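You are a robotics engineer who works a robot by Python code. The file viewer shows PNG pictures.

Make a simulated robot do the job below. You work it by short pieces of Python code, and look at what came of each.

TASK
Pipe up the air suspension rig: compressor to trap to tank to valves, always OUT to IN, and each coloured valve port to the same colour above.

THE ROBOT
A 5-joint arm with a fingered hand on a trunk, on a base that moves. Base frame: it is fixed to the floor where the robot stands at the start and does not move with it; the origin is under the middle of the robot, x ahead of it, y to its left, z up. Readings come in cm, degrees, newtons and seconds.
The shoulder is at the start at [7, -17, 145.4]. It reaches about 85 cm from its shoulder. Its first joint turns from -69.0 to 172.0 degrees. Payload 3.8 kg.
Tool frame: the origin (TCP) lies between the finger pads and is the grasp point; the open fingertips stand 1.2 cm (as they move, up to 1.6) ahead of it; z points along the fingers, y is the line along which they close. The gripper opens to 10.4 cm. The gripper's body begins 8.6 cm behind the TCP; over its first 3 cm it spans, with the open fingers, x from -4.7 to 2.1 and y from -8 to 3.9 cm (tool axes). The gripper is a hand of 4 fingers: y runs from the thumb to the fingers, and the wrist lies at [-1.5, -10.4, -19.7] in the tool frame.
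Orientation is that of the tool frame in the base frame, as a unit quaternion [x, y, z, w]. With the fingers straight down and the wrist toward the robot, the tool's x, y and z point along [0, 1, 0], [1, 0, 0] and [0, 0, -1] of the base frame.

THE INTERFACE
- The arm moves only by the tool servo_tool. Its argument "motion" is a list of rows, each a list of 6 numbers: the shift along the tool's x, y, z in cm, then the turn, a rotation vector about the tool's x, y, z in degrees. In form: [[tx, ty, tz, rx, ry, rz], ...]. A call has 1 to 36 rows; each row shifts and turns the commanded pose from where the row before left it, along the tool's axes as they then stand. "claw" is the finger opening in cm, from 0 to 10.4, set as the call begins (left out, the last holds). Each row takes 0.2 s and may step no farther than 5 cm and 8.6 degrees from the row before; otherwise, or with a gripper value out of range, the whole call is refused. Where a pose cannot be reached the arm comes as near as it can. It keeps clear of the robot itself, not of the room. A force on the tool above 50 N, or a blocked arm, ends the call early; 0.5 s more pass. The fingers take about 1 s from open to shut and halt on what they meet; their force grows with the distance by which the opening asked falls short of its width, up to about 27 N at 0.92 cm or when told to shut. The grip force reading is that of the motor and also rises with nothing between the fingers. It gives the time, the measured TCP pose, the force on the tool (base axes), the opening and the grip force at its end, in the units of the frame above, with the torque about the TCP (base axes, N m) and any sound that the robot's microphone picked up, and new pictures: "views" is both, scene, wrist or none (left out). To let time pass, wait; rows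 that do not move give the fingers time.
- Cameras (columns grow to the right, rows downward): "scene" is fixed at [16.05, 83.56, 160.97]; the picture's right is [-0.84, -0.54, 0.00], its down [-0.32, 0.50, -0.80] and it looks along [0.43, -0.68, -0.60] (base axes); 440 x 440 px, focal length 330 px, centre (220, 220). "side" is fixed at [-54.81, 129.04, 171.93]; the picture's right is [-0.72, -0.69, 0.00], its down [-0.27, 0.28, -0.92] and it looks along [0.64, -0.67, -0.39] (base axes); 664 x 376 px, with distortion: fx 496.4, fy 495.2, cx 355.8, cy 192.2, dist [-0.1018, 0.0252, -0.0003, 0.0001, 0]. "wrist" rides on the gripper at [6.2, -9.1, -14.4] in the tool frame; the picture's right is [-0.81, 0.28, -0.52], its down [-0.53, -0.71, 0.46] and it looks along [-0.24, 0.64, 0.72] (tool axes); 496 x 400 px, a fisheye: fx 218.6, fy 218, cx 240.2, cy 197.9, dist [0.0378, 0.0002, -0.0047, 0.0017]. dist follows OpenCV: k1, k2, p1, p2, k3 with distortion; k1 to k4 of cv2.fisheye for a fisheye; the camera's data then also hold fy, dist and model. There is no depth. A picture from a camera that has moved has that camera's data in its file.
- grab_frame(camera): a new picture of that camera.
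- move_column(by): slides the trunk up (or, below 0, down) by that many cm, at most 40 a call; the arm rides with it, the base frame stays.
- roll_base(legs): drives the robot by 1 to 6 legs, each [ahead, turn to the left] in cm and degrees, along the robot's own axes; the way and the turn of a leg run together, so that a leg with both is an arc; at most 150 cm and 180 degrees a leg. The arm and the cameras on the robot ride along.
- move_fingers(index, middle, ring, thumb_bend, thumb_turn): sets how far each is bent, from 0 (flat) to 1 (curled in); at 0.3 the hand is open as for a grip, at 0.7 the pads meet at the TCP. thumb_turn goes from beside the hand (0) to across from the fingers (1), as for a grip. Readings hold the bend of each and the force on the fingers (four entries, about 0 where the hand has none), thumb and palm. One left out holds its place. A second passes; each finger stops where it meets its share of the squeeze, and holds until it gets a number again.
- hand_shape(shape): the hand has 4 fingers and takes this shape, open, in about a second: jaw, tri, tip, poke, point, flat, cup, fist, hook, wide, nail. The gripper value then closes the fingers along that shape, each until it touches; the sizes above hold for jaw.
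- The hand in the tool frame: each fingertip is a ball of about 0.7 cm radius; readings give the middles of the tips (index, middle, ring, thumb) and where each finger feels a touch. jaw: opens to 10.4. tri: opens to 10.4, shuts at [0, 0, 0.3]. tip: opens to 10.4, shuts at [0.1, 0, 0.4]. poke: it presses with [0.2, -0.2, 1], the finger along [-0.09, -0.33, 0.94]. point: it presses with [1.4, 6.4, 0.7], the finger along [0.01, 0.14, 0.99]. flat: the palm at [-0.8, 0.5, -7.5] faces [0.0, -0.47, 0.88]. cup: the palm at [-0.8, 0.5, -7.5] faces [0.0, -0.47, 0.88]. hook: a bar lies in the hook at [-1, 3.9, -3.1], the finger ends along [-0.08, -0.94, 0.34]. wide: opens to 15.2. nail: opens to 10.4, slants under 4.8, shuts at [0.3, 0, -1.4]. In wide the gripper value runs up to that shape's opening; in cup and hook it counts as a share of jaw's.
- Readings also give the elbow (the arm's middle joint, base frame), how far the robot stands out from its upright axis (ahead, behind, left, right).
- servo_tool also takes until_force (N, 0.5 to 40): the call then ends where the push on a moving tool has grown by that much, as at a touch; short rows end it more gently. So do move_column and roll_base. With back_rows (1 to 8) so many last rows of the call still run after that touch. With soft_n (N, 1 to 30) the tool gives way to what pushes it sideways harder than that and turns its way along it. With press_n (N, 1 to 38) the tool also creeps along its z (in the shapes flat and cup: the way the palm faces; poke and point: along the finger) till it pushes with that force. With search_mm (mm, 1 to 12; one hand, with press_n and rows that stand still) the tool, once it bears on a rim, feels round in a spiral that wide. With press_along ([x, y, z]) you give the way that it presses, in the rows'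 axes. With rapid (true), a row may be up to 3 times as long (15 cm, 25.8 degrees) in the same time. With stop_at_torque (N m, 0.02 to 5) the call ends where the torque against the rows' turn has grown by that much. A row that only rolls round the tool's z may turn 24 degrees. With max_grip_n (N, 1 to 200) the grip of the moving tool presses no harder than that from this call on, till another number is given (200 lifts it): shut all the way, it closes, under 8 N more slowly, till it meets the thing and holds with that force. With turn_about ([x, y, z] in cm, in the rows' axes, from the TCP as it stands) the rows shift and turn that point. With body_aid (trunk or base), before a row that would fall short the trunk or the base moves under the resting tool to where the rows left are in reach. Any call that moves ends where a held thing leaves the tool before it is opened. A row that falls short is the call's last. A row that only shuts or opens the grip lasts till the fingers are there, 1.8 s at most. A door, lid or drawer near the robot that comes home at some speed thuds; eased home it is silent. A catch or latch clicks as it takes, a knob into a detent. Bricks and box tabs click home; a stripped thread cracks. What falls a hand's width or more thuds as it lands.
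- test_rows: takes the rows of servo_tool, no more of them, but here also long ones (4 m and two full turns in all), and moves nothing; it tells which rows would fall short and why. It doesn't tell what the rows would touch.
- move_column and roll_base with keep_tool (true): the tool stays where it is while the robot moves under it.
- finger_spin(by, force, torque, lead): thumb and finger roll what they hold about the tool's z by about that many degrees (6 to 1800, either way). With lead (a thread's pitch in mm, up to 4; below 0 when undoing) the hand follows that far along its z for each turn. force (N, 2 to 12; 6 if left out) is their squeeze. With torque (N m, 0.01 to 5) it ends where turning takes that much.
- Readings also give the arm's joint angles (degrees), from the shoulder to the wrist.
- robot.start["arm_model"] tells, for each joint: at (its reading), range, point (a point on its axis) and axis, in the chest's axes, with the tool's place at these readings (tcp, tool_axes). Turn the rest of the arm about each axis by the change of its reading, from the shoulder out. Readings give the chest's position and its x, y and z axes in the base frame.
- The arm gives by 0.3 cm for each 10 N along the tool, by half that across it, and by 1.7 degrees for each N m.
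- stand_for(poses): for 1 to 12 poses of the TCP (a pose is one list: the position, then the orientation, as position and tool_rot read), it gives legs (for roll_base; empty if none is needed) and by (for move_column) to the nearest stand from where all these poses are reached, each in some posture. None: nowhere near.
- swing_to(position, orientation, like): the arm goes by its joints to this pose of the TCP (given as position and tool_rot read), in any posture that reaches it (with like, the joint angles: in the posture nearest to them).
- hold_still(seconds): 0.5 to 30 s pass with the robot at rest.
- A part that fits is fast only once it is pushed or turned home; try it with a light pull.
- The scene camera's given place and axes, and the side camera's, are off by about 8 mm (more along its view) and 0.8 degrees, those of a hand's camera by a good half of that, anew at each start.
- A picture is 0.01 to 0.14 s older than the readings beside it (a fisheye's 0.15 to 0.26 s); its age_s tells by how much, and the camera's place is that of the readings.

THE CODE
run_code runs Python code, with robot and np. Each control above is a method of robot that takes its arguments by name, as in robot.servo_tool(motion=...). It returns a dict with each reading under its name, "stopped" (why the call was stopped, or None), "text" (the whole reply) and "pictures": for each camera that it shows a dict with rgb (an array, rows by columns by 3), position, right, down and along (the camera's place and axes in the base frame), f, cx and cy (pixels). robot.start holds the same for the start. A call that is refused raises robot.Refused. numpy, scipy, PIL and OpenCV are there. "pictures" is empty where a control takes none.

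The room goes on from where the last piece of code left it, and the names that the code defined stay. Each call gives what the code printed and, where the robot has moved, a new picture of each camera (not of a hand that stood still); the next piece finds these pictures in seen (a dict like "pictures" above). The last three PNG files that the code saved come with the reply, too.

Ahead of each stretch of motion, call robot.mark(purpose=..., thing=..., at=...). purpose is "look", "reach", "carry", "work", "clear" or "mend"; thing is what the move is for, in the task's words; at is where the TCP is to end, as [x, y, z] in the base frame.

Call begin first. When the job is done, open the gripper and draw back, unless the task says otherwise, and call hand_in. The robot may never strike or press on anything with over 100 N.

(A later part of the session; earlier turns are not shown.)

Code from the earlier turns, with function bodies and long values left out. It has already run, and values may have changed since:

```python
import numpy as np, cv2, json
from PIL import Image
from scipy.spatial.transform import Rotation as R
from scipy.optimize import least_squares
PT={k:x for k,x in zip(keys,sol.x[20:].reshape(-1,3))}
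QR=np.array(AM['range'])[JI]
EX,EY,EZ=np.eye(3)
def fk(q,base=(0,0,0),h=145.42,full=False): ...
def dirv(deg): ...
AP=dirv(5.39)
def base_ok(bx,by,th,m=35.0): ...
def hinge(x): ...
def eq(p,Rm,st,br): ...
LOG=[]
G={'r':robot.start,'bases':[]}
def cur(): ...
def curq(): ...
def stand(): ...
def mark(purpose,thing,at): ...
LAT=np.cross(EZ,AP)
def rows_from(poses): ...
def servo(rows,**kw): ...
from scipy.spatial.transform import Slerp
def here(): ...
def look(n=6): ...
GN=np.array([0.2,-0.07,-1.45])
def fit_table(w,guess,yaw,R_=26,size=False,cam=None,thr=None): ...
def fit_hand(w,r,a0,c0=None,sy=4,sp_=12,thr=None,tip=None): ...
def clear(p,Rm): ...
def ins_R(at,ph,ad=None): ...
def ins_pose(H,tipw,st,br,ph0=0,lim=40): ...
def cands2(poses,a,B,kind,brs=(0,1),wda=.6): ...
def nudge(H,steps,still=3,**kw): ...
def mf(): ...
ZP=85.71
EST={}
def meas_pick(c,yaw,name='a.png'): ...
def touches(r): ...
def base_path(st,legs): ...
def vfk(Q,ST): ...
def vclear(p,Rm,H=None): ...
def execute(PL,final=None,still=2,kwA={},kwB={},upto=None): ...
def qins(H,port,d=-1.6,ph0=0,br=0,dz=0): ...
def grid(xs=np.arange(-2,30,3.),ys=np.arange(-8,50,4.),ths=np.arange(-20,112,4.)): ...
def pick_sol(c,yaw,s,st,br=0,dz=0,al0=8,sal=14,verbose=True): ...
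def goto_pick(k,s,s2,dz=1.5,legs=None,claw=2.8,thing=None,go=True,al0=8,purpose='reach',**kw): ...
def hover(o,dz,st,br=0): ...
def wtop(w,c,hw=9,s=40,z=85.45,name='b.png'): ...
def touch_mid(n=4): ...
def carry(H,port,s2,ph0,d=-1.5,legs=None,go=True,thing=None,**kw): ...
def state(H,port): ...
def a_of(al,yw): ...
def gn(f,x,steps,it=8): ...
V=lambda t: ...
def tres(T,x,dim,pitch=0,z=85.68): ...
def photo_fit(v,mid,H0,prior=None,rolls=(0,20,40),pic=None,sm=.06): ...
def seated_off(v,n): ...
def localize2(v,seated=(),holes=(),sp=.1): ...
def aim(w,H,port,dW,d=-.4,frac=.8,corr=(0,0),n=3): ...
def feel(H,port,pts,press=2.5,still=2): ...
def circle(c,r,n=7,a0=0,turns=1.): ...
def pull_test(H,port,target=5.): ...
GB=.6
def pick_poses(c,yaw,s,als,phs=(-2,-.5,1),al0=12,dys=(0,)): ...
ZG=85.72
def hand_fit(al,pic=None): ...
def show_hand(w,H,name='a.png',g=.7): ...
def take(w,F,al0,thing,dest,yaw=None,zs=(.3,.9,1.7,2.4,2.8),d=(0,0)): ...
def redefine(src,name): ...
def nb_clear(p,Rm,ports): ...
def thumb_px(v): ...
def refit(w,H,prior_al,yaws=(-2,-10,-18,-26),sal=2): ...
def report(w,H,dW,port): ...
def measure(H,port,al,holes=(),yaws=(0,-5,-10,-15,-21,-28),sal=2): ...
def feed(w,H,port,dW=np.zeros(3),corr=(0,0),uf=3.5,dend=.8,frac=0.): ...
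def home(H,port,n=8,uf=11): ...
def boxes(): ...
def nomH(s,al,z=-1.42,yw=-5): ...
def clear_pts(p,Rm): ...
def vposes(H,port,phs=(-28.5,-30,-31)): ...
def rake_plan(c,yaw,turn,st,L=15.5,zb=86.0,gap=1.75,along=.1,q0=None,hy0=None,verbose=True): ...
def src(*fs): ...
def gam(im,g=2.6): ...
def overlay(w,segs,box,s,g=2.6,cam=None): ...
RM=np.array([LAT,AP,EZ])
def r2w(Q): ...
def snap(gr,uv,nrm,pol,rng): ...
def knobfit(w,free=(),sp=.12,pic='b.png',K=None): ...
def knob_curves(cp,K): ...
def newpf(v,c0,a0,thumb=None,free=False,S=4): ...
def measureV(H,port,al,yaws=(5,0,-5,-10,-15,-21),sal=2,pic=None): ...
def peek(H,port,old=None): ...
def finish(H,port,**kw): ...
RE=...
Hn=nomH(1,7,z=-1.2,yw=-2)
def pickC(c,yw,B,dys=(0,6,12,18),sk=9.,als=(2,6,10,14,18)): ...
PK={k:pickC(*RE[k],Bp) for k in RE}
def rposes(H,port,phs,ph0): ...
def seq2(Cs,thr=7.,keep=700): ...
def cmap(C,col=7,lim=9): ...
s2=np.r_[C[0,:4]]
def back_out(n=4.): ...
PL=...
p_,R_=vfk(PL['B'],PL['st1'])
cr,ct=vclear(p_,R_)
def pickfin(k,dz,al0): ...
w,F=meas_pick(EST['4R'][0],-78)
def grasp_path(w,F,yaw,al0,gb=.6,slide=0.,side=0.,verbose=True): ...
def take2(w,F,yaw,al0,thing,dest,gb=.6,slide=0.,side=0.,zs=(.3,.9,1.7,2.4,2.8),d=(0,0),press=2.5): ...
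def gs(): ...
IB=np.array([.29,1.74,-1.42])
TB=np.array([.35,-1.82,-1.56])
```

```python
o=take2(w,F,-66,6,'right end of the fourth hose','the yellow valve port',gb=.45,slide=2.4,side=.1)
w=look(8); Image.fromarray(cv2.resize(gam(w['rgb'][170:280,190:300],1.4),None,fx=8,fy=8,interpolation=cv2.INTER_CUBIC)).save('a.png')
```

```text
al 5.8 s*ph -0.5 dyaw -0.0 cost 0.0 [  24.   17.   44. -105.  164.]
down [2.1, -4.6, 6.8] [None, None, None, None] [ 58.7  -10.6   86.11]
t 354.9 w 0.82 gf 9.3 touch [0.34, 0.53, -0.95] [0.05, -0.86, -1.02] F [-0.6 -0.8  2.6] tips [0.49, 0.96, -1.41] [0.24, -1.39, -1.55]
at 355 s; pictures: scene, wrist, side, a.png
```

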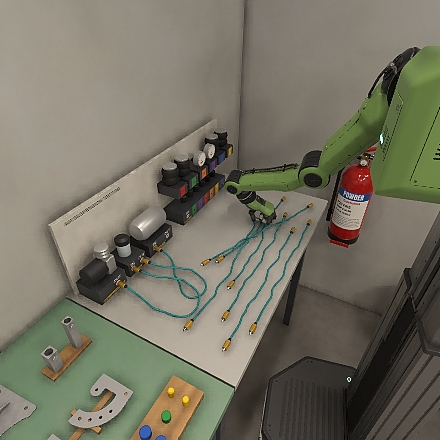

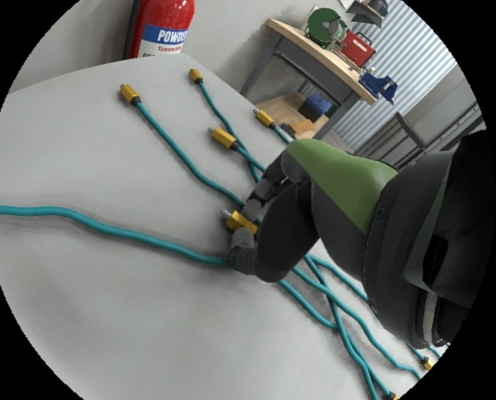

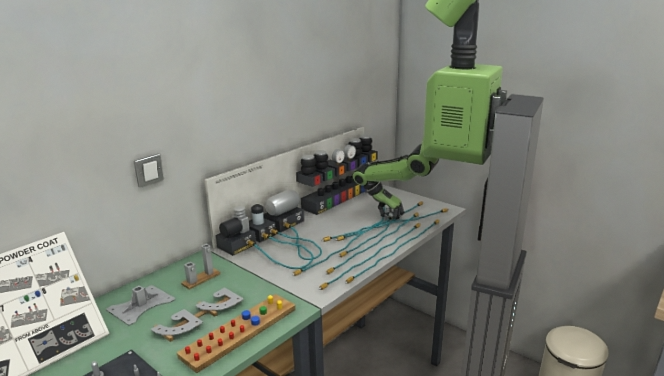

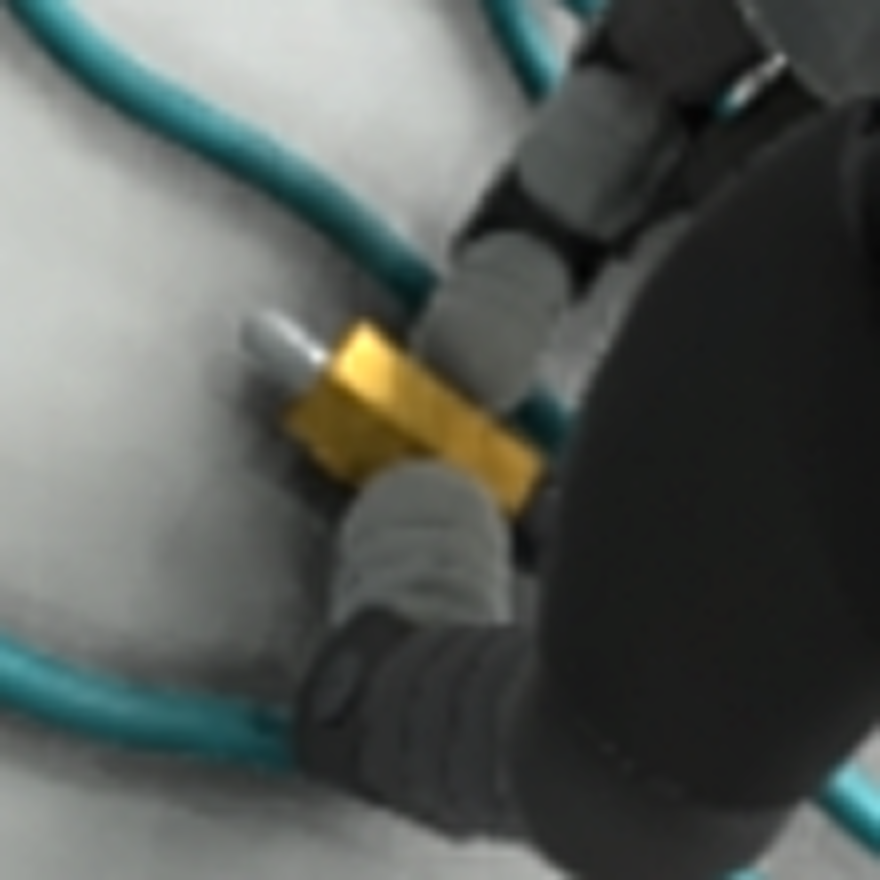

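```python
for r in LOG[-3:]: print([l for l in r['text'].split('\n') if any(k in l for k in('position: [5','force','torque','touch','fingertips','joint angles','press','row'))])
F2=fit_table(w,F['c'],-78); print(F2['c'],F2['yaw'],F2['inl']); p,Rm=here(); tp=np.array(G['r']['fingertips']); print('idx',p+Rm@tp[0],'th',p+Rm@tp[3],'GN',p+Rm@GN,clear_pts(p,Rm))
wtop(w,F['c'],hw=7,s=60,z=85.35,name='a.png');
```

```text
['position: [58.6, -10.63, 84.59]', 'force: [1.0, -7.4, 10.0]', 'wrist_torque: [0.04, 0.05, 0.02]', 'grasp_force: 0.0', 'finger forces: [0.0, 0.0, 0.0, 0.1, 0.0, 0.1]', 'fingertips: [[0.29, 1.74, -1.42], [-0.92, -0.43, -4.64], [-2.56, -0.66, -5.5], [0.23, -1.81, -1.49]]', 'joint angles: [24.0, 17.0, 0.0, 45.1, 0.0, -105.3, 163.8]']
['position: [58.52, -10.54, 84.53]', 'force: [2.1, -4.6, 6.8]', 'wrist_torque: [0.01, 0.08, -0.02]', 'grasp_force: 0.0', 'finger forces: [0.0, 0.0, 0.0, 0.1, 0.1, 0.0]', 'fingertips: [[0.24, 1.79, -1.27], [-0.92, -0.43, -4.64], [-2.56, -0.66, -5.5], [0.08, -1.87, -1.49]]', 'joint angles: [23.9, 16.9, 0.0, 45.7, 0.0, -105.8, 163.8]']
['position: [58.34, -10.32, 84.65]', 'force: [-0.9, 0.4, 2.3]', 'mean force: [-0.74, -0.62, 2.63]', 'wrist_torque: [-0.01, 0.02, 0.01]', 'grasp_force: 9.3', 'finger forces: [6.5, 0.0, 0.0, 0.1, 6.8, 0.1]', 'fingertips: [[0.49, 0.96, -1.41], [-0.89, -0.37, -5.4], [-2.55, -0.6, -6.16], [0.24, -1.39, -1.55]]', 'touch: [[0.34, 0.53, -0.95], -, -, [0.05, -0.86, -1.02]]', 'joint angles: [23.4, 16.7, 0.0, 46.5, 0.0, -106.2, 164.0]']
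[ 58.66 -10.76  85.71] -74.94001558324227 0.5684931506849316
idx [ 57.68 -11.08  86.1 ] th [59.71 -9.87 86.18] GN [ 58.5  -10.39  86.1 ] rig 12.75 (pt 12) table 0.32 (pt 2)
at 355 s; pictures: a.png
```

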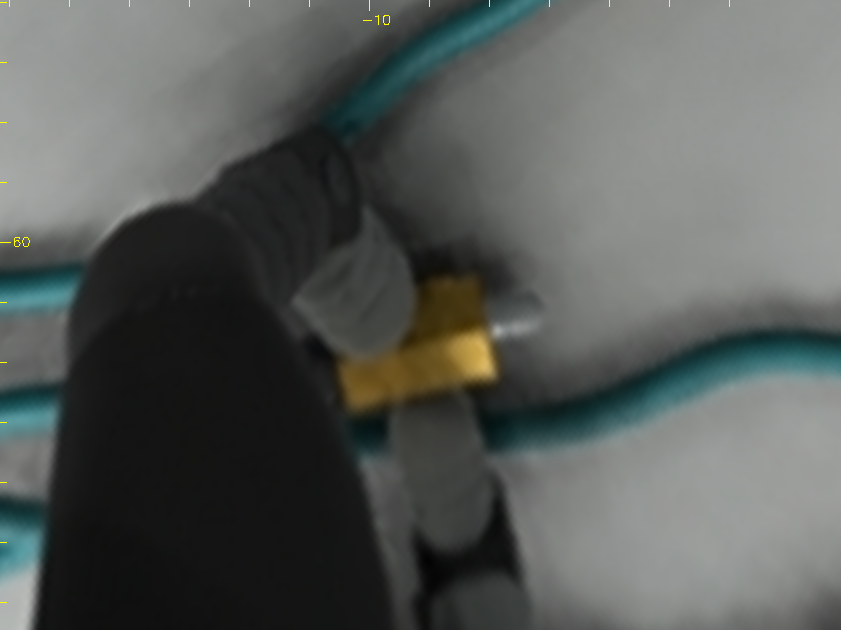

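```python
def soft_path(cs,R_of,st=None,q0=None,wr=(1.5,.4,.8)):
    st=stand() if st is None else st; q=curq() if q0 is None else q0; Q=[]
    for i,c_ in enumerate(cs):
        R_=R_of(i)
        def f(q):
            p,Rm=vfk(q,st); return np.r_[(p[0]+Rm[0]@GN-c_)/.02,np.degrees(R.from_matrix(R_.T@Rm[0]).as_rotvec())*wr,hinge(4-np.minimum(q-QR[:,0],QR[:,1]-q))*2]
        q=least_squares(f,q,x_scale=10).x; Q.append(q)
    return np.array(Q)
p0,R0=here(); c0=p0+R0@GN; st=stand()
o=pick_sol(np.array([60.6,-18.3,ZP])+GB*dirv(-68),-68,1,st,0,al0=7); tg=o['p']+o['R']@GN+[0,0,.45]
cs=[c0+(tg-c0)*u+EZ*z for u,z in((0,.35),(.04,.8),(.18,1.1),(.4,1.1),(.65,1.),(.85,.75),(.97,.35),(1,0))]; us=[0,.05,.2,.4,.65,.85,1,1]
Q=soft_path(cs,lambda i:Slerp([0,1],R.from_matrix([R0,o['R']]))(us[i]).as_matrix()); p,Rm=vfk(Q,st); print(np.round(np.c_[p+Rm@GN,Q],1))
mark('mend','right end of the fourth hose: deepen the pinch on a clear patch',p[-1])
servo(rows_from([(p0,R0)]+list(zip(p,Rm)))+[[0]*6]*2); gs()
w=look(8); wtop(w,np.array([60.5,-17,0]),hw=9,s=46,z=85.35,name='a.png');
```

```text
al 7.0 s*ph -0.5 dyaw 0.0 cost 0.0 [ 34.  23.  22. -92. 159.]
[[  58.5  -10.4   86.4   22.9   16.7   48.1 -107.3  164.1]
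 [  58.6  -10.7   86.9   22.5   17.1   49.5 -108.3  164.1]
 [  58.9  -11.8   87.2   22.6   18.1   49.3 -108.1  163.9]
 [  59.3  -13.6   87.2   23.5   19.6   46.8 -106.3  163.4]
 [  59.9  -15.5   87.1   25.1   21.1   42.7 -103.6  162.6]
 [  60.3  -17.1   86.9   27.1   22.3   37.6 -100.5  161.7]
 [  60.5  -18.1   86.5   29.6   23.    31.8  -97.2  160.8]
 [  60.6  -18.3   86.2   31.4   23.2   27.7  -94.9  160.1]]
t 357.1 w 0.7 gf 10.3 touch [0.47, 0.54, -0.96] [-0.05, -0.79, -1.0] F [-0.4  0.3 -0.8] tips [0.5, 0.88, -1.23] [0.17, -1.22, -1.49]
at 357 s; pictures: scene, wrist, side, a.png
```

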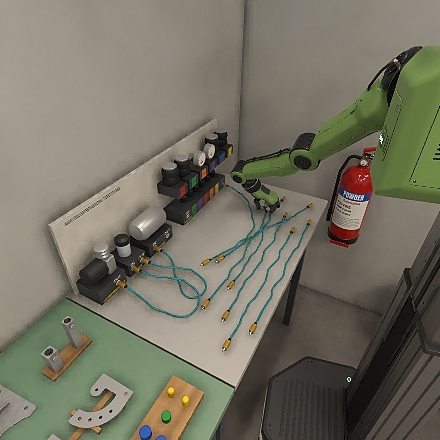

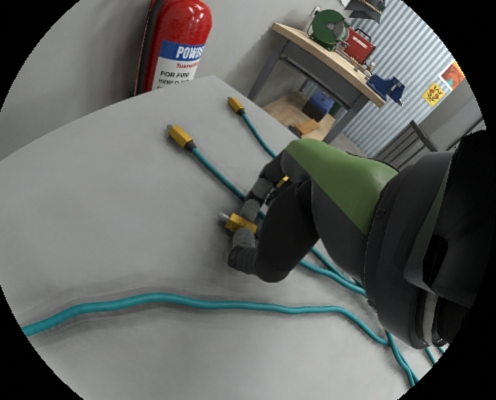

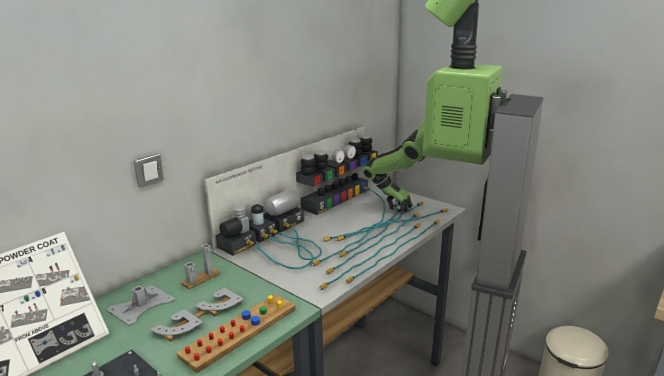

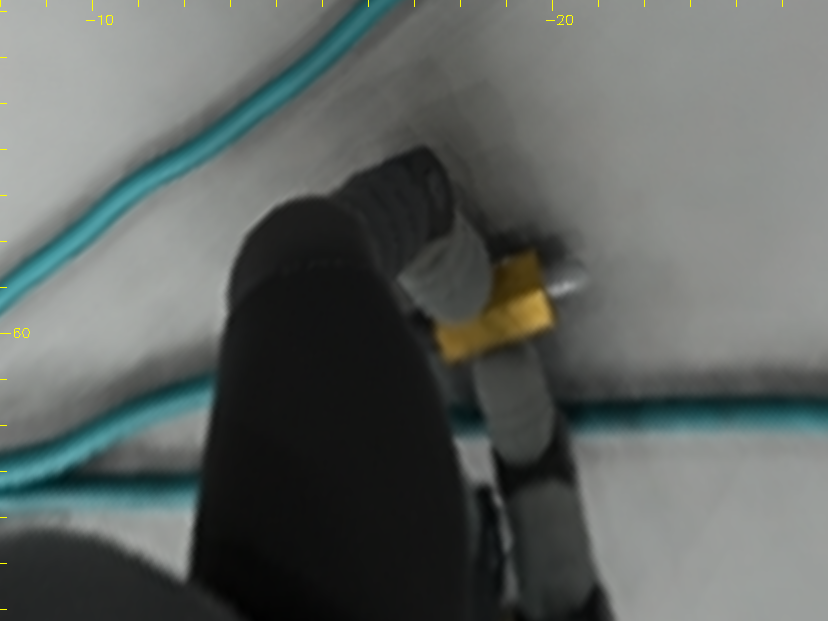

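```python
F2=fit_table(w,np.array([60.7,-18.7,ZP]),-73); p0,R0=here(); c0=p0+R0@GN; cw=w['tp']+w['tR']@GN; print(F2['c'],F2['yaw'],'GN',cw,'along',(F2['c']-cw)@dirv(F2['yaw']))
sh=((F2['c']-cw)@dirv(F2['yaw'])-.55)*dirv(F2['yaw']); sh[2]=0; tg=c0+sh; tg[2]=ZG+.05
Q=soft_path([c0,c0+(tg-c0)*[.6,.6,.3],c0+(tg-c0)*[1,1,.8],tg],lambda i:R0); p,Rm=vfk(Q,stand()); print(np.round(np.c_[p+Rm@GN,Q],1))
servo(rows_from([(p0,R0)]+list(zip(p,Rm))),claw=1.7); dn=[float(x) for x in Rm[-1].T@(-EZ)]
servo([[0]*6],press_n=2.5,press_along=dn); print('down',G['r']['force'],touches(G['r']),(lambda p,Rm:p+Rm@GN)(*here()))
servo([[0]*6]*2,claw=0,max_grip_n=10,press_n=2.5,press_along=dn); gs()
```

```text
[ 60.9  -18.74  85.71] -68.63338330200021 GN [ 60.64 -18.35  86.09] along 0.4566598950856356
[[ 60.6 -18.3  86.1  31.6  23.2  27.2 -94.5 160.2]
 [ 60.6 -18.3  86.   31.8  23.1  26.6 -94.1 160.2]
 [ 60.6 -18.2  85.8  32.5  23.1  25.1 -93.2 160. ]
 [ 60.6 -18.2  85.8  32.8  23.1  24.3 -92.8 159.9]]
down [0.1, -1.2, 3.2] [None, None, None, None] [ 60.62 -18.27  85.89]
t 360.5 w 0.86 gf 8.6 touch [0.27, 0.53, -1.06] [0.06, -0.87, -1.14] F [-0.3 -1.2  3.4] tips [0.45, 1.04, -1.4] [0.26, -1.33, -1.59]
at 361 s; pictures: scene, wrist, side
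```

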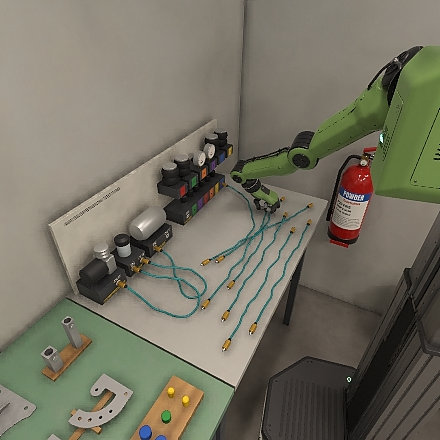

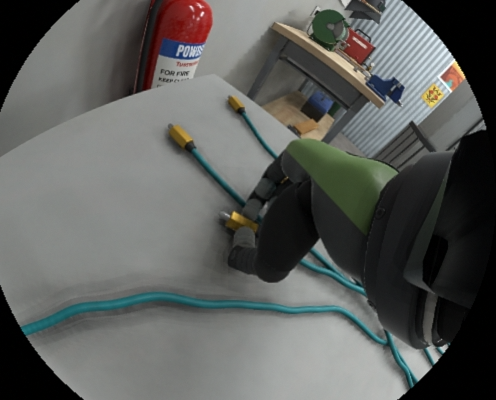

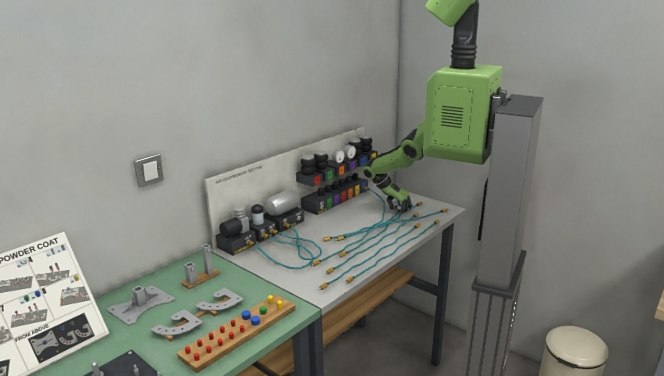

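```python
p,Rm=here(); print('roll',np.degrees(np.arcsin(Rm[2,1])),clear_pts(p,Rm))
servo([[0]*6]*3,claw=0,max_grip_n=2,press_n=9,press_along=dn); gs(); print((lambda p,Rm:p+Rm@GN)(*here()),curq())
```

```text
roll 0.7067881094698026 rig 11.23 (pt 12) table 0.24 (pt 2)
t 361.6 w 0.88 gf 2.1 touch [0.25, 0.57, -1.16] [0.18, -0.81, -1.33] F [-0.8 -1.3  6.5] tips [0.33, 0.98, -1.35] [0.26, -1.33, -1.59]
[ 60.71 -18.33  85.95] [ 32.9  23.2  24.4 -93.  159.7]
at 362 s; pictures: scene, wrist, side
```

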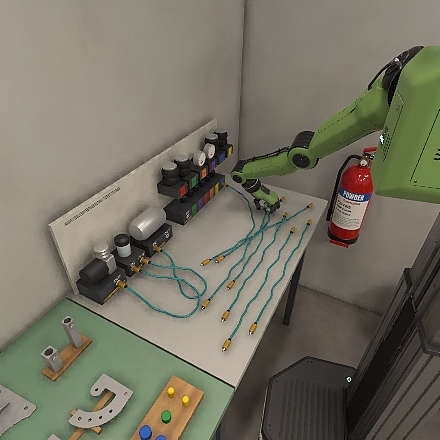

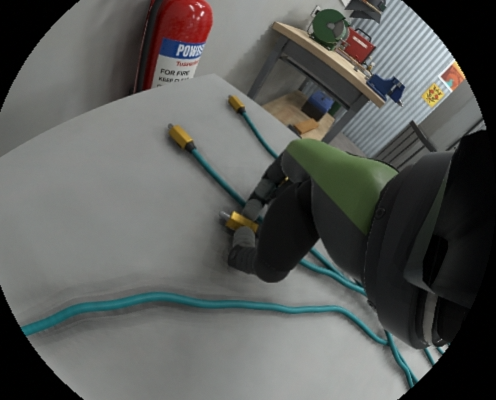

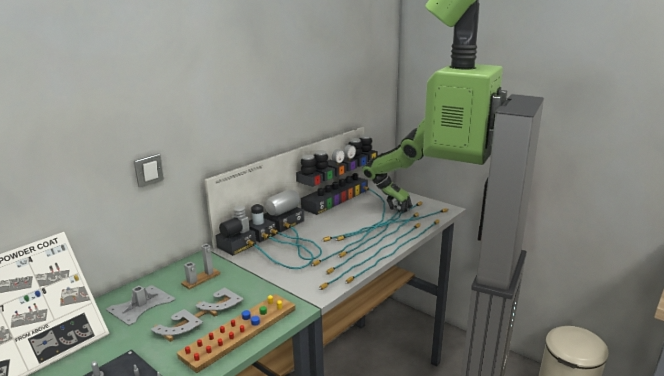

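```python
def lift_fit(thing,dest,zs=(.3,.9,1.7,2.4,2.8),d=(0,0),yaw=0,squeeze=True):
    if squeeze: servo([[0]*6]*2,claw=0,max_grip_n=200,press_n=3,press_along=[float(x) for x in cur()[1].T@(-EZ)]); gs()
    p0,R0=here(); c0=p0+R0@GN; al=np.degrees(np.arcsin(R0[2,0]))
    Q=soft_path([c0+np.r_[np.array(d)*(z/zs[-1])**2,z] for z in zs],lambda i:R0); p,Rm=vfk(Q,stand())
    mark('carry',thing+' to '+dest,p[-1]); servo(rows_from([(p0,R0)]+list(zip(p,Rm)))+[[0]*6]*2,claw=0,max_grip_n=200); gs()
    if G['r']['grasp_force']<8: return None,None,al
    w=look(10); mid=touch_mid(2); a0=a_of(al,yaw); G['occ']=0
    Hc=fit_hand(w,G['r'],a0,c0=mid,sy=8,sp_=3); Hc={k:Hc[k] for k in('c','a','tip','al','yaw')}; H=photo_fit(w,mid,Hc,prior=(al,3,Hc['yaw'],6)); show_hand(w,H); print('al0 %.1f mid'%al,np.round(mid,2)); return w,H,al
w,H,al=lift_fit('right end of the fourth hose','the yellow valve port',yaw=3,d=(0,1))
```

```text
t 362.5 w 0.79 gf 10.1 touch [0.13, 0.62, -1.05] [0.16, -0.74, -1.1] F [-0.4 -1.4  5.6] tips [0.33, 1.02, -1.39] [0.31, -1.23, -1.49]
t 364.4 w 0.54 gf 24.4 touch [0.18, 0.48, -0.9] [0.19, -0.75, -0.92] F [ 0.1  0.2 -0.1] tips [0.42, 0.83, -1.31] [0.31, -1.23, -1.49]
photo al 7.6 yaw 0.4 roll 2 x [ 0.33  0.06 -0.04] sd [2.4 2.4] tip [ 2.66 -0.08 -0.63] noise 65 [(8, 368), (8, 369), (9, 484)]
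al0 7.5 mid [ 0.24 -0.16 -0.91]
at 364 s; pictures: scene, wrist, side, a.png
```

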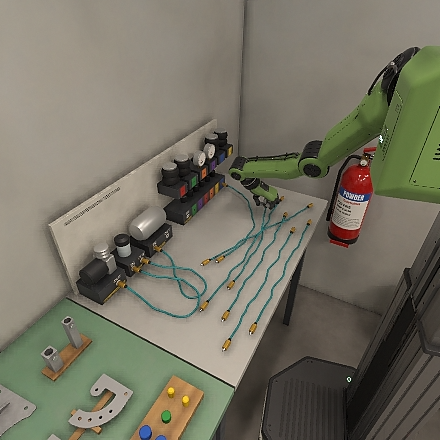

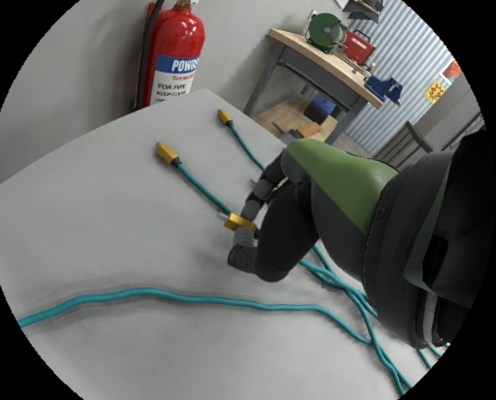

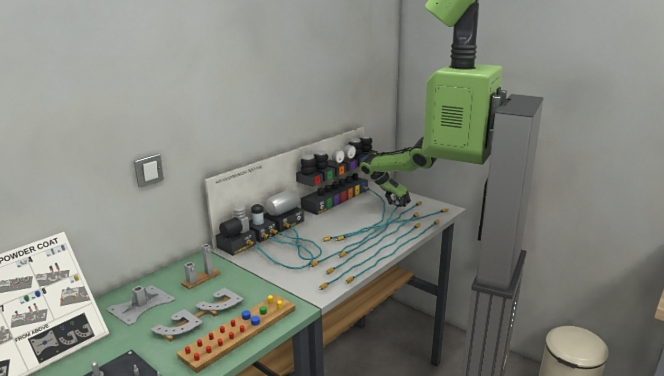

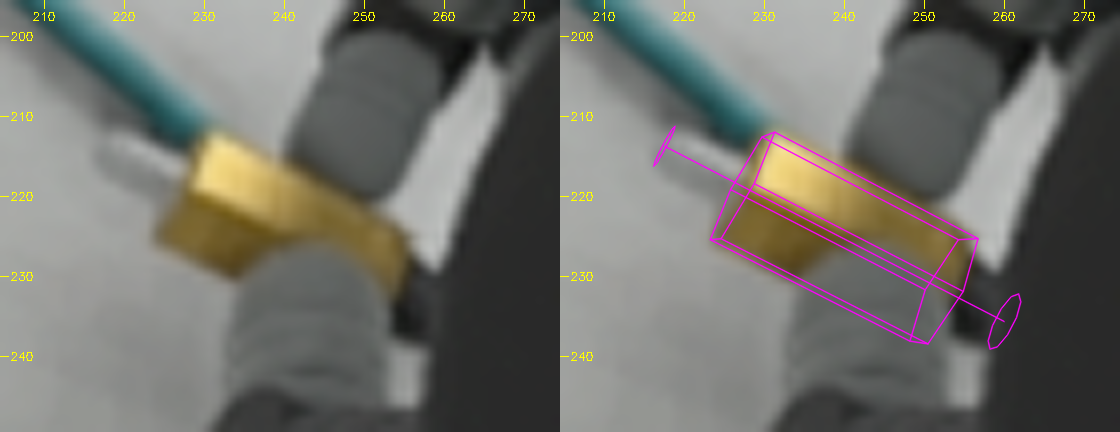

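```python
def roll_clear(H,port,phs=range(-36,-24,1)): print(port,[(ph,*np.round(np.min([clear(PT[port]+d*AP-ins_R(H['a'],ph)@H['tip'],ins_R(H['a'],ph)) for d in(-1,0,1.25)],0),1).tolist()) for ph in phs])
roll_clear(H,'Vyellow')
Bi=grid(xs=np.arange(15,25,1.),ys=np.arange(10,21,1.),ths=np.arange(36,76,2.)); Bp=grid(xs=np.arange(15,25,1.),ys=np.arange(10,21,1.),ths=np.arange(-12,20,2.))
Cv=cands2(vposes(H,'Vyellow',phs=(-29,-30)),AP,Bi,'ins',brs=(0,),wda=1.); PK['6R']=pickC(*RE['6R'],Bp,dys=(0,5,10,15),als=(4,8,12,16),sk=12)
SQ=seq2([Cv,PK['6R'],cands2(vposes(Hn,'Vorange',phs=(-29,-30)),AP,Bi,'ins',brs=(0,),wda=1.)],keep=2500)
s2=SQ[0,:4]; PL=carry(H,'Vyellow',s2,-30,d=-1.4,go=False,rig=2.5,tab=4.,verbose=2)
```

```text
Vyellow [(-36, -0.2, 0.3), (-35, 0.1, 0.4), (-34, 0.3, 0.4), (-33, 0.5, 0.5), (-32, 0.5, 0.5), (-31, 0.5, 0.6), (-30, 0.5, 0.6), (-29, 0.5, 0.7), (-28, 0.3, 0.7), (-27, 0.1, 0.8), (-26, -0.2, 0.9), (-25, -0.5, 0.9)]
total 15.1
[[ 23.   14.   62.  143.7   7.6 -30.    0.    0.7 -22.6  43.2  49.6 -80.  143.6  -0.8]
 [ 23.   14.    0.  144.8   8.   -0.5   0.    1.3  20.4  22.9  44.5 -99.  157.    5. ]
 [ 23.   14.   64.  144.3   7.  -30.    0.    0.7 -19.8  41.3  50.5 -85.6 145.4  -0.7]]
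roll -30.8
cost 97 legs [[0.0, -15.81], [11.95, 0.0], [0.0, 59.65]] qt [ -23.   41.   80. -108.  114.]
[[  58.9  -21.5   89.9   13.7    3.7  -63.4    3.5   19.8   26.9   51.1 -107.8  157. ]
 [  53.6  -28.4   90.4   15.2    4.1  -50.2    0.6    6.6   33.1   62.4 -108.2  144.2]
 [  46.1  -33.4   90.8   10.1    3.9  -36.5  -10.2   -8.1   37.8   71.8 -108.1  129.6]
 [  37.   -36.7   91.4    7.1    4.3  -25.8  -28.3  -23.4   40.8   79.7 -107.9  114.4]
 [  26.6  -40.8   91.4    3.8    4.3  -37.1  -28.3  -23.4   40.8   79.7 -107.9  114.4]
 [  34.2  -41.4   91.4    2.6    4.3  -41.6  -28.3  -23.4   40.8   79.7 -107.9  114.4]
 [  53.   -33.9   91.4    8.5    4.3  -21.   -28.3  -23.4   40.8   79.7 -107.9  114.4]
 [  66.6  -21.9   91.4    7.4    4.3   -2.5  -28.3  -23.4   40.8   79.7 -107.9  114.4]
 [  76.5   -4.3   91.4    2.4    4.3   18.1  -28.3  -23.4   40.8   79.7 -107.9  114.4]
 [  76.6   -7.8   91.2    2.4    3.9   14.6  -29.7  -25.    41.8   76.  -107.1  114.4]
 [  77.4  -13.8   91.7    2.5    4.1    8.9  -27.4  -27.4   43.4   68.2 -102.9  118.2]
 [  79.   -17.6   90.4    2.3    2.8    8.1  -18.4  -28.    43.7   60.4  -93.1  127.4]]
along the way in: [(-3, (-31, [1.5, 0.6])), (0, (-30, [0.9, 0.6])), (0.9, (-30, [0.8, 0.7]))]
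at 364 s; pictures: none, as the robot has not moved
```

```python
for xy in((19,15),(23,14)):
    Bq=np.array([(*xy,t) for t in np.arange(-10,66,5.)])
    C=cands2(vposes(H,'Vyellow',phs=(-30,)),AP,Bq,'ins',brs=(0,),wda=100.)
    for c in C:
        st=c[:4]; ro=[ins_pose(H,PT['Vyellow']+d*AP,st,0,-30) for d in(-3,1.2)]
        E=eq(*ins_pose(H,PT['Vyellow'],st,0,-30)[:2],st,0)[2]
        print(np.round(c[[0,1,2,3,7,8,9,10,11,12,13]],1),[None if r is None else round(r[2],1) for r in ro],np.round(E))
```

```text
[  19.    15.    45.   128.7    1.2  -15.7   56.6   80.1 -102.5  126.2   -1.7] [-32.9, -29.2] [ 54. -14. 110.]
[ 19.   15.   50.  133.8   0.2 -18.1  53.1  69.6 -94.6 131.4  -1.4] [-32.4, -29.3] [ 55. -11. 114.]
[ 19.   15.   55.  137.9   0.1 -18.6  49.9  58.2 -86.6 135.1  -1.3] [-32.2, -29.3] [ 56.  -8. 116.]
[ 19.   15.   60.  141.1   0.3 -17.6  47.   45.5 -78.2 137.8  -1.4] [-32.4, -29.3] [ 56.  -4. 118.]
[  23.    14.    45.   130.2    2.2  -21.4   54.8   87.1 -106.4  131.3   -1.2] [-31.9, -29.4] [ 56. -16. 111.]
[ 23.   14.   50.  135.1   0.6 -23.6  51.2  77.2 -98.8 136.2  -0.9] [-31.4, -29.5] [ 57. -13. 114.]
[ 23.   14.   55.  139.1   0.1 -24.2  47.7  66.6 -91.3 139.9  -0.7] [-31.2, -29.6] [ 57. -10. 117.]
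[ 23.   14.   60.  142.6   0.1 -23.4  44.5  54.8 -83.4 142.7  -0.7] [-31.2, -29.6] [ 58.  -7. 119.]
[ 23.   14.   65.  145.3   0.9 -21.1  41.6  41.2 -74.6 144.8  -0.9] [-31.6, -29.5] [ 59.  -2. 121.]
at 364 s; pictures: none, as the robot has not moved
```

```python
def arc_end(st,legs): return np.array(base_path(np.array(st),legs))[-1]
st=stand()
for legs in ([[9,31]],[[10,32]],[[4,-4],[5,36]],[[8.5,0],[0,32]]):
    b=arc_end(st,legs); C=cands2(vposes(H,'Vyellow',phs=(-30,)),AP,b[None],'ins',brs=(0,),wda=100.)
    Cp=pickC(*RE['6R'],np.array([(*b[:2],t) for t in np.arange(-12,20,2.)]),dys=(0,5,10,15),als=(4,8,12,16),sk=12)
    print(legs,base_ok(*b[:,None]),np.round(C[:,[0,1,2,3,7,8,9,10,11,12,13]],1),'\n   6R',np.round(Cp[Cp[:,7].argmin()],1))
def keep(ymin=-24,zmin=96,xmin=56,i0=6,i1=18):
    def f(c,Rm,d,Q): return np.r_[hinge(ymin-c[:,1])*1.5,hinge(xmin-c[:,0])*1.5,hinge(np.minimum(zmin,88+.6*d.min(1))-c[:,2])*1.]
    return f
legs=[[8.5,0],[0,32]]; b=arc_end(st,legs); C=cands2(vposes(H,'Vyellow',phs=(-30,)),AP,b[None],'ins',brs=(0,),wda=100.); s2=C[0,:4]
PL=carry(H,'Vyellow',s2,-30,d=-1.4,legs=legs,go=False,rig=2.5,tab=4.,verbose=2,extra=keep())
```

```text
[[9, 31]] [False] [[ 18.5  18.4  49.2 134.3   0.1 -17.8  53.7  63.9 -88.4 130.6  -1.5]] 
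   6R [  18.5   18.4    4.   139.9   12.    -0.5    0.     1.7   22.2   29.7   46.2 -100.5  152.6   10. ]
[[10, 32]] [False] [[ 19.2  19.1  50.2 135.7   0.1 -19.2  52.6  61.5 -86.  132.4  -1.4]] 
   6R [ 19.2  19.1   6.  141.4  16.   -0.5   0.    1.6  18.5  30.7  45.9 -96.7 156.9  10. ]
[[4, -4], [5, 36]] [ True] [[ 19.1  17.2  50.2 135.    0.1 -18.7  52.8  64.9 -89.7 132.   -1.4]] 
   6R [  19.1   17.2    4.   140.8   12.    -0.5    0.     1.7   20.4   28.6   48.  -100.8  154.    10. ]
[[8.5, 0], [0, 32]] [ True] [[ 19.1  16.2  50.2 134.5   0.1 -18.6  52.8  67.1 -92.  131.9  -1.4]] 
   6R [ 19.1  16.2   6.  142.8  12.   -0.5   0.    2.   16.6  28.4  49.4 -97.4 153.   15. ]
roll -31.3
cost 145 legs [[8.5, 0], [0, 32]] qt [ -17.   48.  113. -108.  133.]
[[  60.9  -19.1   90.1   12.9    4.   -61.7    4.1   19.5   25.3   55.5 -106.9  157.9]
 [  60.5  -22.    93.7   15.5    7.6  -46.7    7.8    7.8   30.7   76.5 -107.8  148.8]
 [  59.   -23.8   98.5   18.    12.4  -28.6   11.3   -4.4   37.9   96.  -107.6  140.2]
 [  56.8  -24.7  104.    17.    17.8   -8.4   10.9  -17.    48.   113.2 -107.7  132.7]
 [  60.   -23.6  104.    17.7   17.8   -8.4   10.9  -17.    48.   113.2 -107.7  132.7]
 [  67.4  -18.7  104.    14.7   17.8   -4.4   10.9  -17.    48.   113.2 -107.7  132.7]
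 [  72.7   -9.8  104.     8.6   17.8    5.6   10.9  -17.    48.   113.2 -107.7  132.7]
 [  75.8   -2.1  104.     5.    17.8   13.6   10.9  -17.    48.   113.2 -107.7  132.7]
 [  78.1    8.   104.     2.4   17.8   23.6   10.9  -17.    48.   113.2 -107.7  132.7]
 [  78.8    1.9   93.9    2.4    7.2   24.     3.8  -21.5   52.5  108.5 -108.6  129.7]
 [  79.    -9.3   92.6    2.5    5.2   21.2  -10.8  -28.9   57.1   96.2 -106.4  122.4]
 [  79.4  -16.6   90.3    2.3    2.8   16.1  -14.8  -29.8   56.4   82.5  -98.8  120.9]]
along the way in: [(-3, (-32, [1.8, 0.5])), (0, (-30, [1.0, 0.6])), (0.9, (-30, [0.8, 0.7]))]
at 364 s; pictures: none, as the robot has not moved
```

```python
def check(PL,H=None):
    if PL['A'] is None: return
    q=PL['A'][-1]; o=[]
    for a,b,qq in ((PL['st0'],np.r_[PL['st0'][:3],PL['hi']],PL['A'][0] if PL['colfirst'] else q),(np.r_[PL['st1'][:3],PL['hi']],PL['st1'],q)):
        S=np.linspace(a,b,12); cr,ct=vclear(*vfk(np.tile(qq,(12,1)),S),H); o.append((round(b[3]-a[3],1),round(cr.min(),1),round(ct.min(),1)))
    print('column moves (by, rig, table)',o)
PL=carry(H,'Vyellow',s2,-30,d=-1.4,legs=legs,go=False,rig=4.5,tab=4.,verbose=2,extra=keep(xmin=53),sr=(.7,.45),m=8); check(PL,H)
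```

```text
roll -31.3
cost 138 legs [[8.5, 0], [0, 32]] qt [ -23.   50.  118. -108.  141.]
[[  60.8  -19.    90.1   13.     3.9  -63.1    4.7   19.8   25.2   55.  -107.   159.5]
 [  60.2  -21.8   93.2   15.9    7.1  -50.9    9.2    8.3   30.    75.2 -107.8  153.2]
 [  58.5  -23.5   97.2   18.7   11.2  -36.    13.5   -3.8   36.2   93.9 -107.5  147.5]
 [  56.   -24.3  101.9   17.5   15.9  -18.8   15.5  -16.4   44.6  110.7 -107.3  142.8]
 [  54.6  -24.5  104.4   17.4   18.2   -9.7   14.6  -22.9   50.   118.2 -107.7  141. ]
 [  62.7  -21.8  104.4   19.4   18.2   -9.7   14.6  -22.9   50.   118.2 -107.7  141. ]
 [  67.5  -15.4  104.4   14.3   18.2   -1.7   14.6  -22.9   50.   118.2 -107.7  141. ]
 [  72.3   -6.5  104.4    8.9   18.2    8.3   14.6  -22.9   50.   118.2 -107.7  141. ]
 [  75.4    3.1  104.4    5.3   18.2   18.3   14.6  -22.9   50.   118.2 -107.7  141. ]
 [  76.2    7.    94.7    4.7    8.5   22.3   14.6  -22.9   50.   118.2 -107.7  141. ]
 [  77.3   -3.2   94.     4.4    7.    23.6    2.6  -30.8   56.9  109.1 -108.7  135.8]
 [  77.4  -12.    92.5    4.4    5.    20.5   -9.4  -35.2   58.5   97.2 -105.7  128.7]
 [  79.3  -17.    90.4    2.4    2.9   16.1  -10.9  -32.    57.    83.5  -97.8  126.2]]
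along the way in: [(-3, (-32, [1.8, 0.5])), (0, (-30, [1.0, 0.6])), (0.9, (-30, [0.8, 0.7]))]
column moves (by, rig, table) [(np.float64(0.0), np.float64(11.9), np.float64(2.5)), (np.float64(-9.7), np.float64(3.6), np.float64(8.5))]
at 364 s; pictures: none, as the robot has not moved
```

```python
def deliver(PL,H,port,ph0,thing,d=-1.4):
    fin=qins(H,port,d,ph0); s2=PL['st1']; mark('carry',thing,fk(fin(s2),s2[:3],s2[3])[0]); execute(PL,fin); gs()
deliver(PL,H,'Vyellow',-30,'fourth hose to the yellow valve port')
w,H,dW=measureV(H,'Vyellow',al,pic='b.png')
```

```text
roll -31.3
rows 13 clear [11.9   2.91] every row is in reach
roll -30.9
rows 15 clear [1.12 0.6 ] every row is in reach
t 375.6 stop None p [ 80.83 -19.07  86.64] F [0.0, -0.1, 0.0] T [-0.01, 0.0, -0.04] w 0.45 gf 26.8 q [-22.3  52.8  71.3 -94.6 134.5] st [ 19.18  16.32  50.01 134.33] fkerr [-0.   -0.26 -0.  ] [ 0.15 -0.01 -0.06]
   > mean force: [-0.08, -0.2, -0.28]
   > touch: [[0.1, 0.52, -0.86], -, -, [0.2, -0.72, -0.9]]
   > joints allow a turn about the tool's z of: [0.0, 0.0]
ff [25.1, 0.0, 0.1, 0.0, 25.5, 0.0] tips [[0.36, 0.89, -1.26], [-0.9, -0.17, -5.83], [-2.42, -0.42, -6.7], [0.29, -1.17, -1.47]] bend [0.75, 1.0, 1.0, 0.5, 1.0]
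t 375.6 w 0.45 gf 26.8 touch [0.1, 0.52, -0.86] [0.2, -0.72, -0.9] F [-0.2 -0.1 -0.3] tips [0.36, 0.89, -1.26] [0.29, -1.17, -1.47]
knob fit [ 0.24  0.14 -0.05] sd [0.02 0.01 0.02] rms 0.69 n 92
photo al 8.8 yaw 0.2 roll 7 x [ 0.36  0.05 -0.02] sd [1.6 1.4] tip [ 2.71 -0.07 -0.55] noise 21 [(9, 38)]
tip rel [ 0.07 -1.17 -0.26] axis left/up [-0.5 -1.1] F [-0.2 -0.1 -0.3]
at 376 s; pictures: scene, wrist, side, b.png, a.png
```

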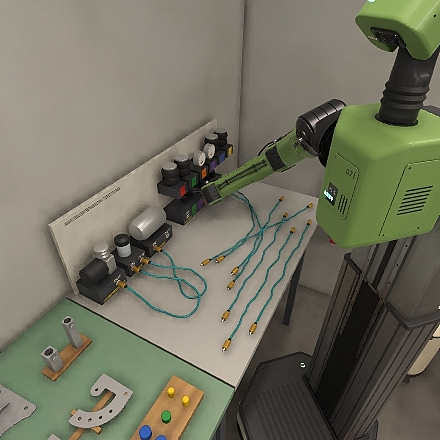

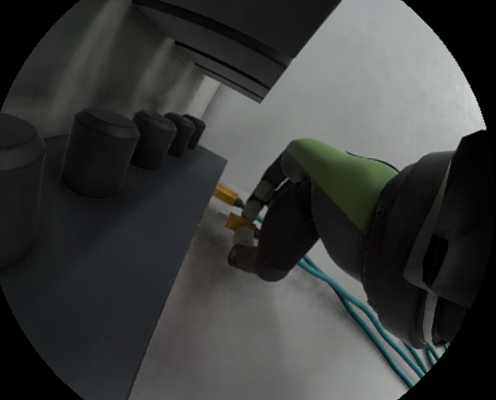

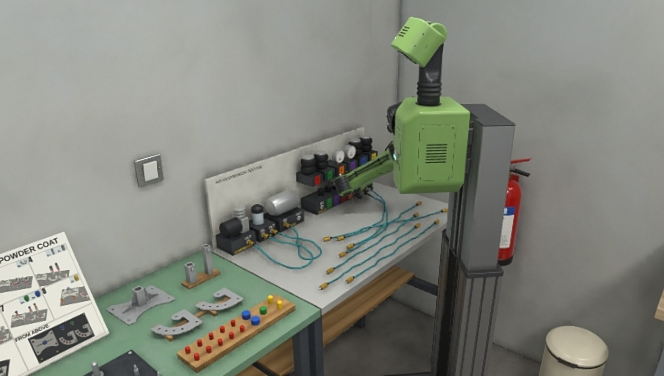

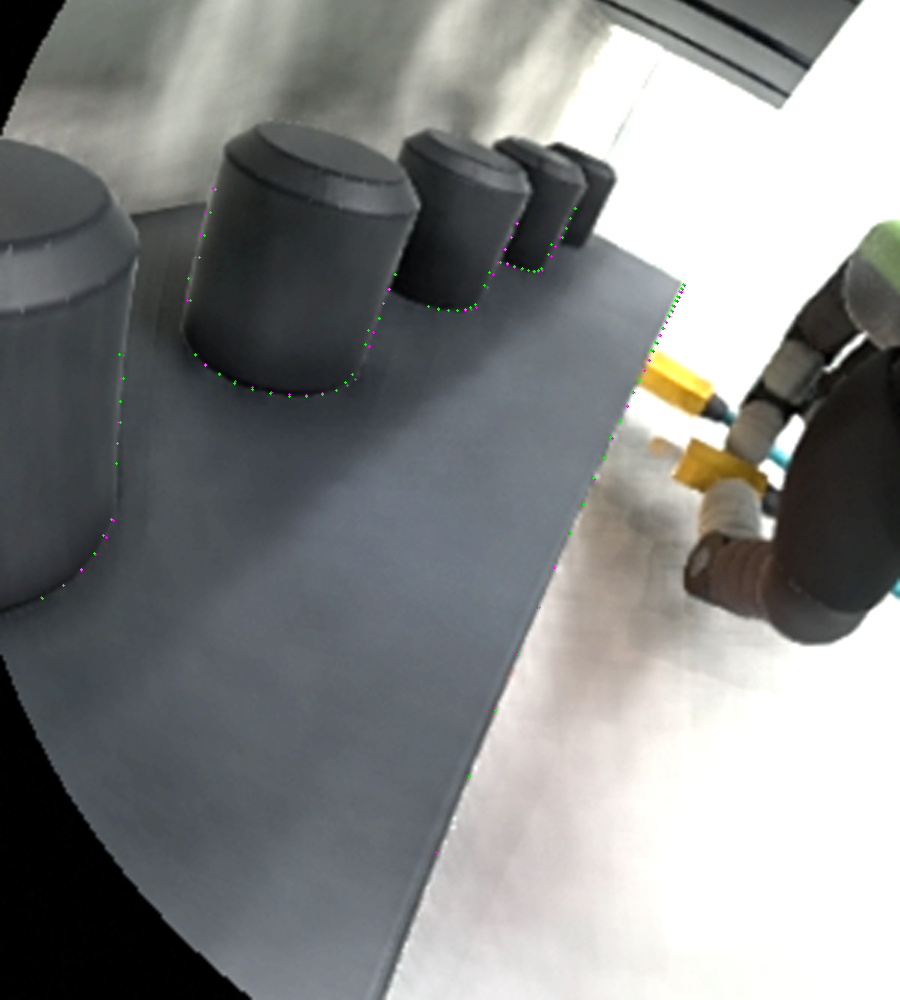

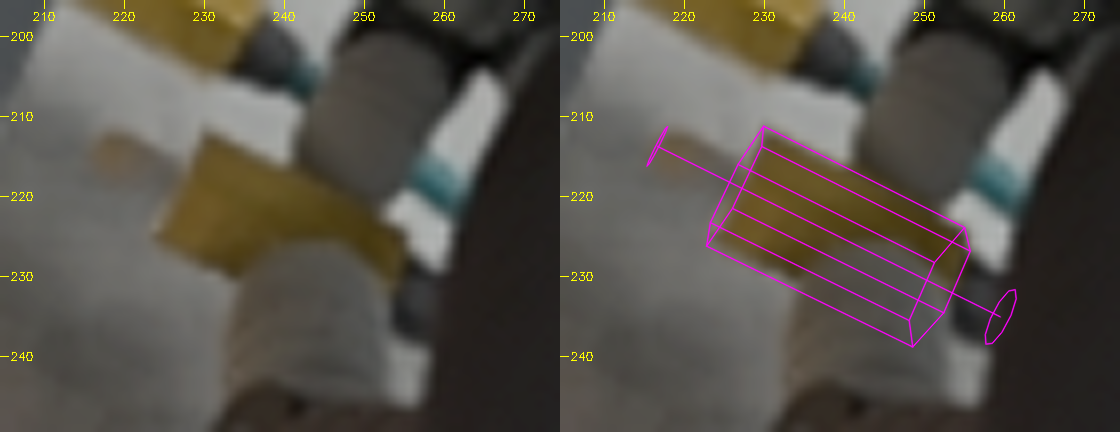

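```python
e,x,sd,cst=seated_off(w,'Vblue'); print('seated check: e',np.round(RM@e,2),'x',np.round(x,2),'knob shift along e',round(-(dW@e),2))
feed(w,H,'Vyellow',dW,uf=3.5,frac=.3,dend=.8); w,dW=peek(H,'Vyellow')
```

```text
seated check: e [ 0.33 -0.   -0.94] x [-0.06 -1.54 -1.62] knob shift along e -0.13
clear [0.85 0.41]
t 378.5 None | tip [0.19 0.24 0.04] F lat/in/up [ 1.5 -0.3 -0.7] gf 27.0 w 0.45 [] [0.1, 0.52, -0.96] [0.3, -0.8, -1.03]
['a touch in row 9; it went on from row 11'] 10
knob fit [0.2  0.15 0.02] sd [0.02 0.01 0.02] rms 0.72 n 90
tip rel [0.16 0.18 0.11] axis left/up [ 0.  -0.9] F [ 1.5 -0.3 -0.7]
at 378 s; pictures: scene, wrist, side, a.png
```

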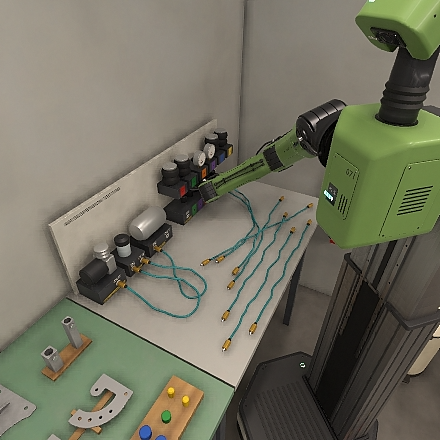

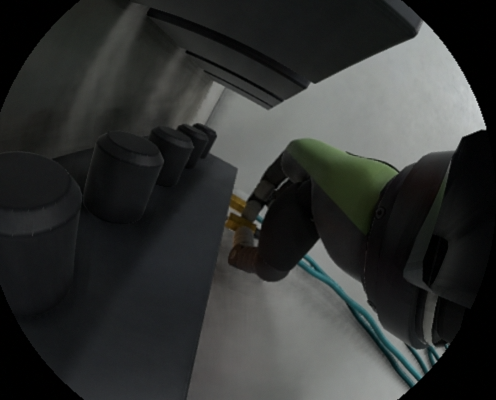

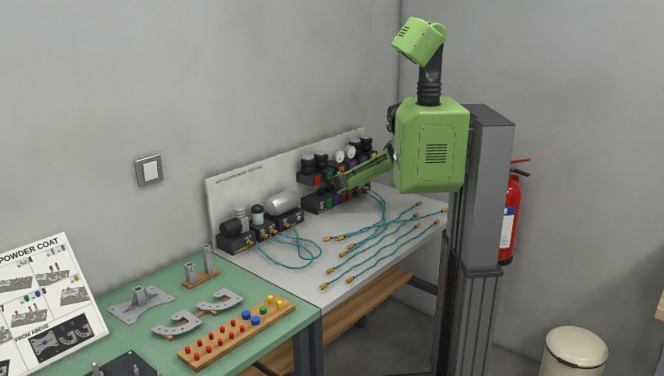

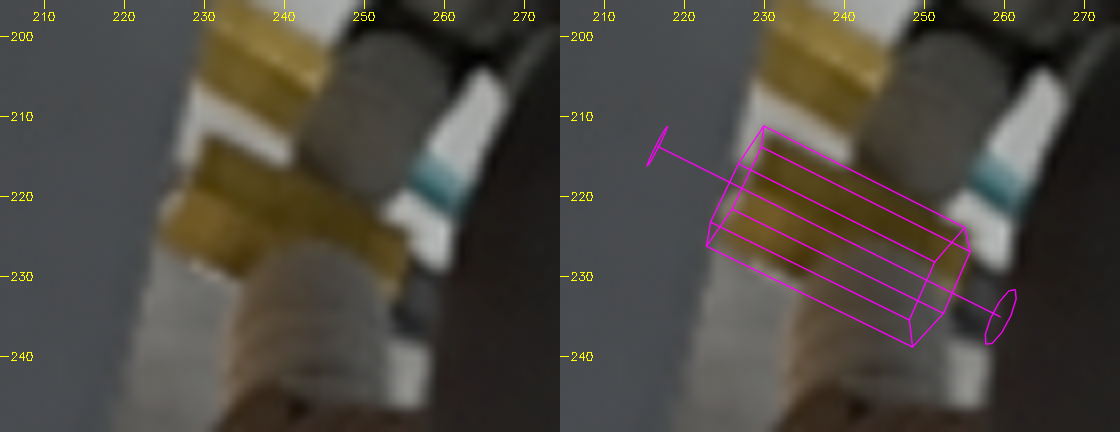

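```python
def push1(H,port,n=5,uf=8):
    f=mf(); mark('work','push the plug into '+port,cur()[0]+.9*AP)
    nudge(H,[(.05*f[0]*min(1,i/2),.13*i,.05*f[2]*min(1,i/2)) for i in range(1,n+1)],still=2,until_force=uf); state(H,port)
push1(H,'Vyellow'); w,dW=peek(H,'Vyellow')
```

```text
t 380.0 None | tip [0.17 0.45 0.09] F lat/in/up [ 0.8 -6.1  0.2] gf 27.6 w 0.38 [] [0.22, 0.41, -0.94] [0.35, -0.74, -0.91]
knob fit [0.19 0.06 0.05] sd [0.02 0.01 0.02] rms 0.73 n 86
tip rel [0.13 0.44 0.15] axis left/up [-0.3 -1. ] F [ 0.8 -6.1  0.2]
at 380 s; pictures: scene, wrist, side, a.png
```

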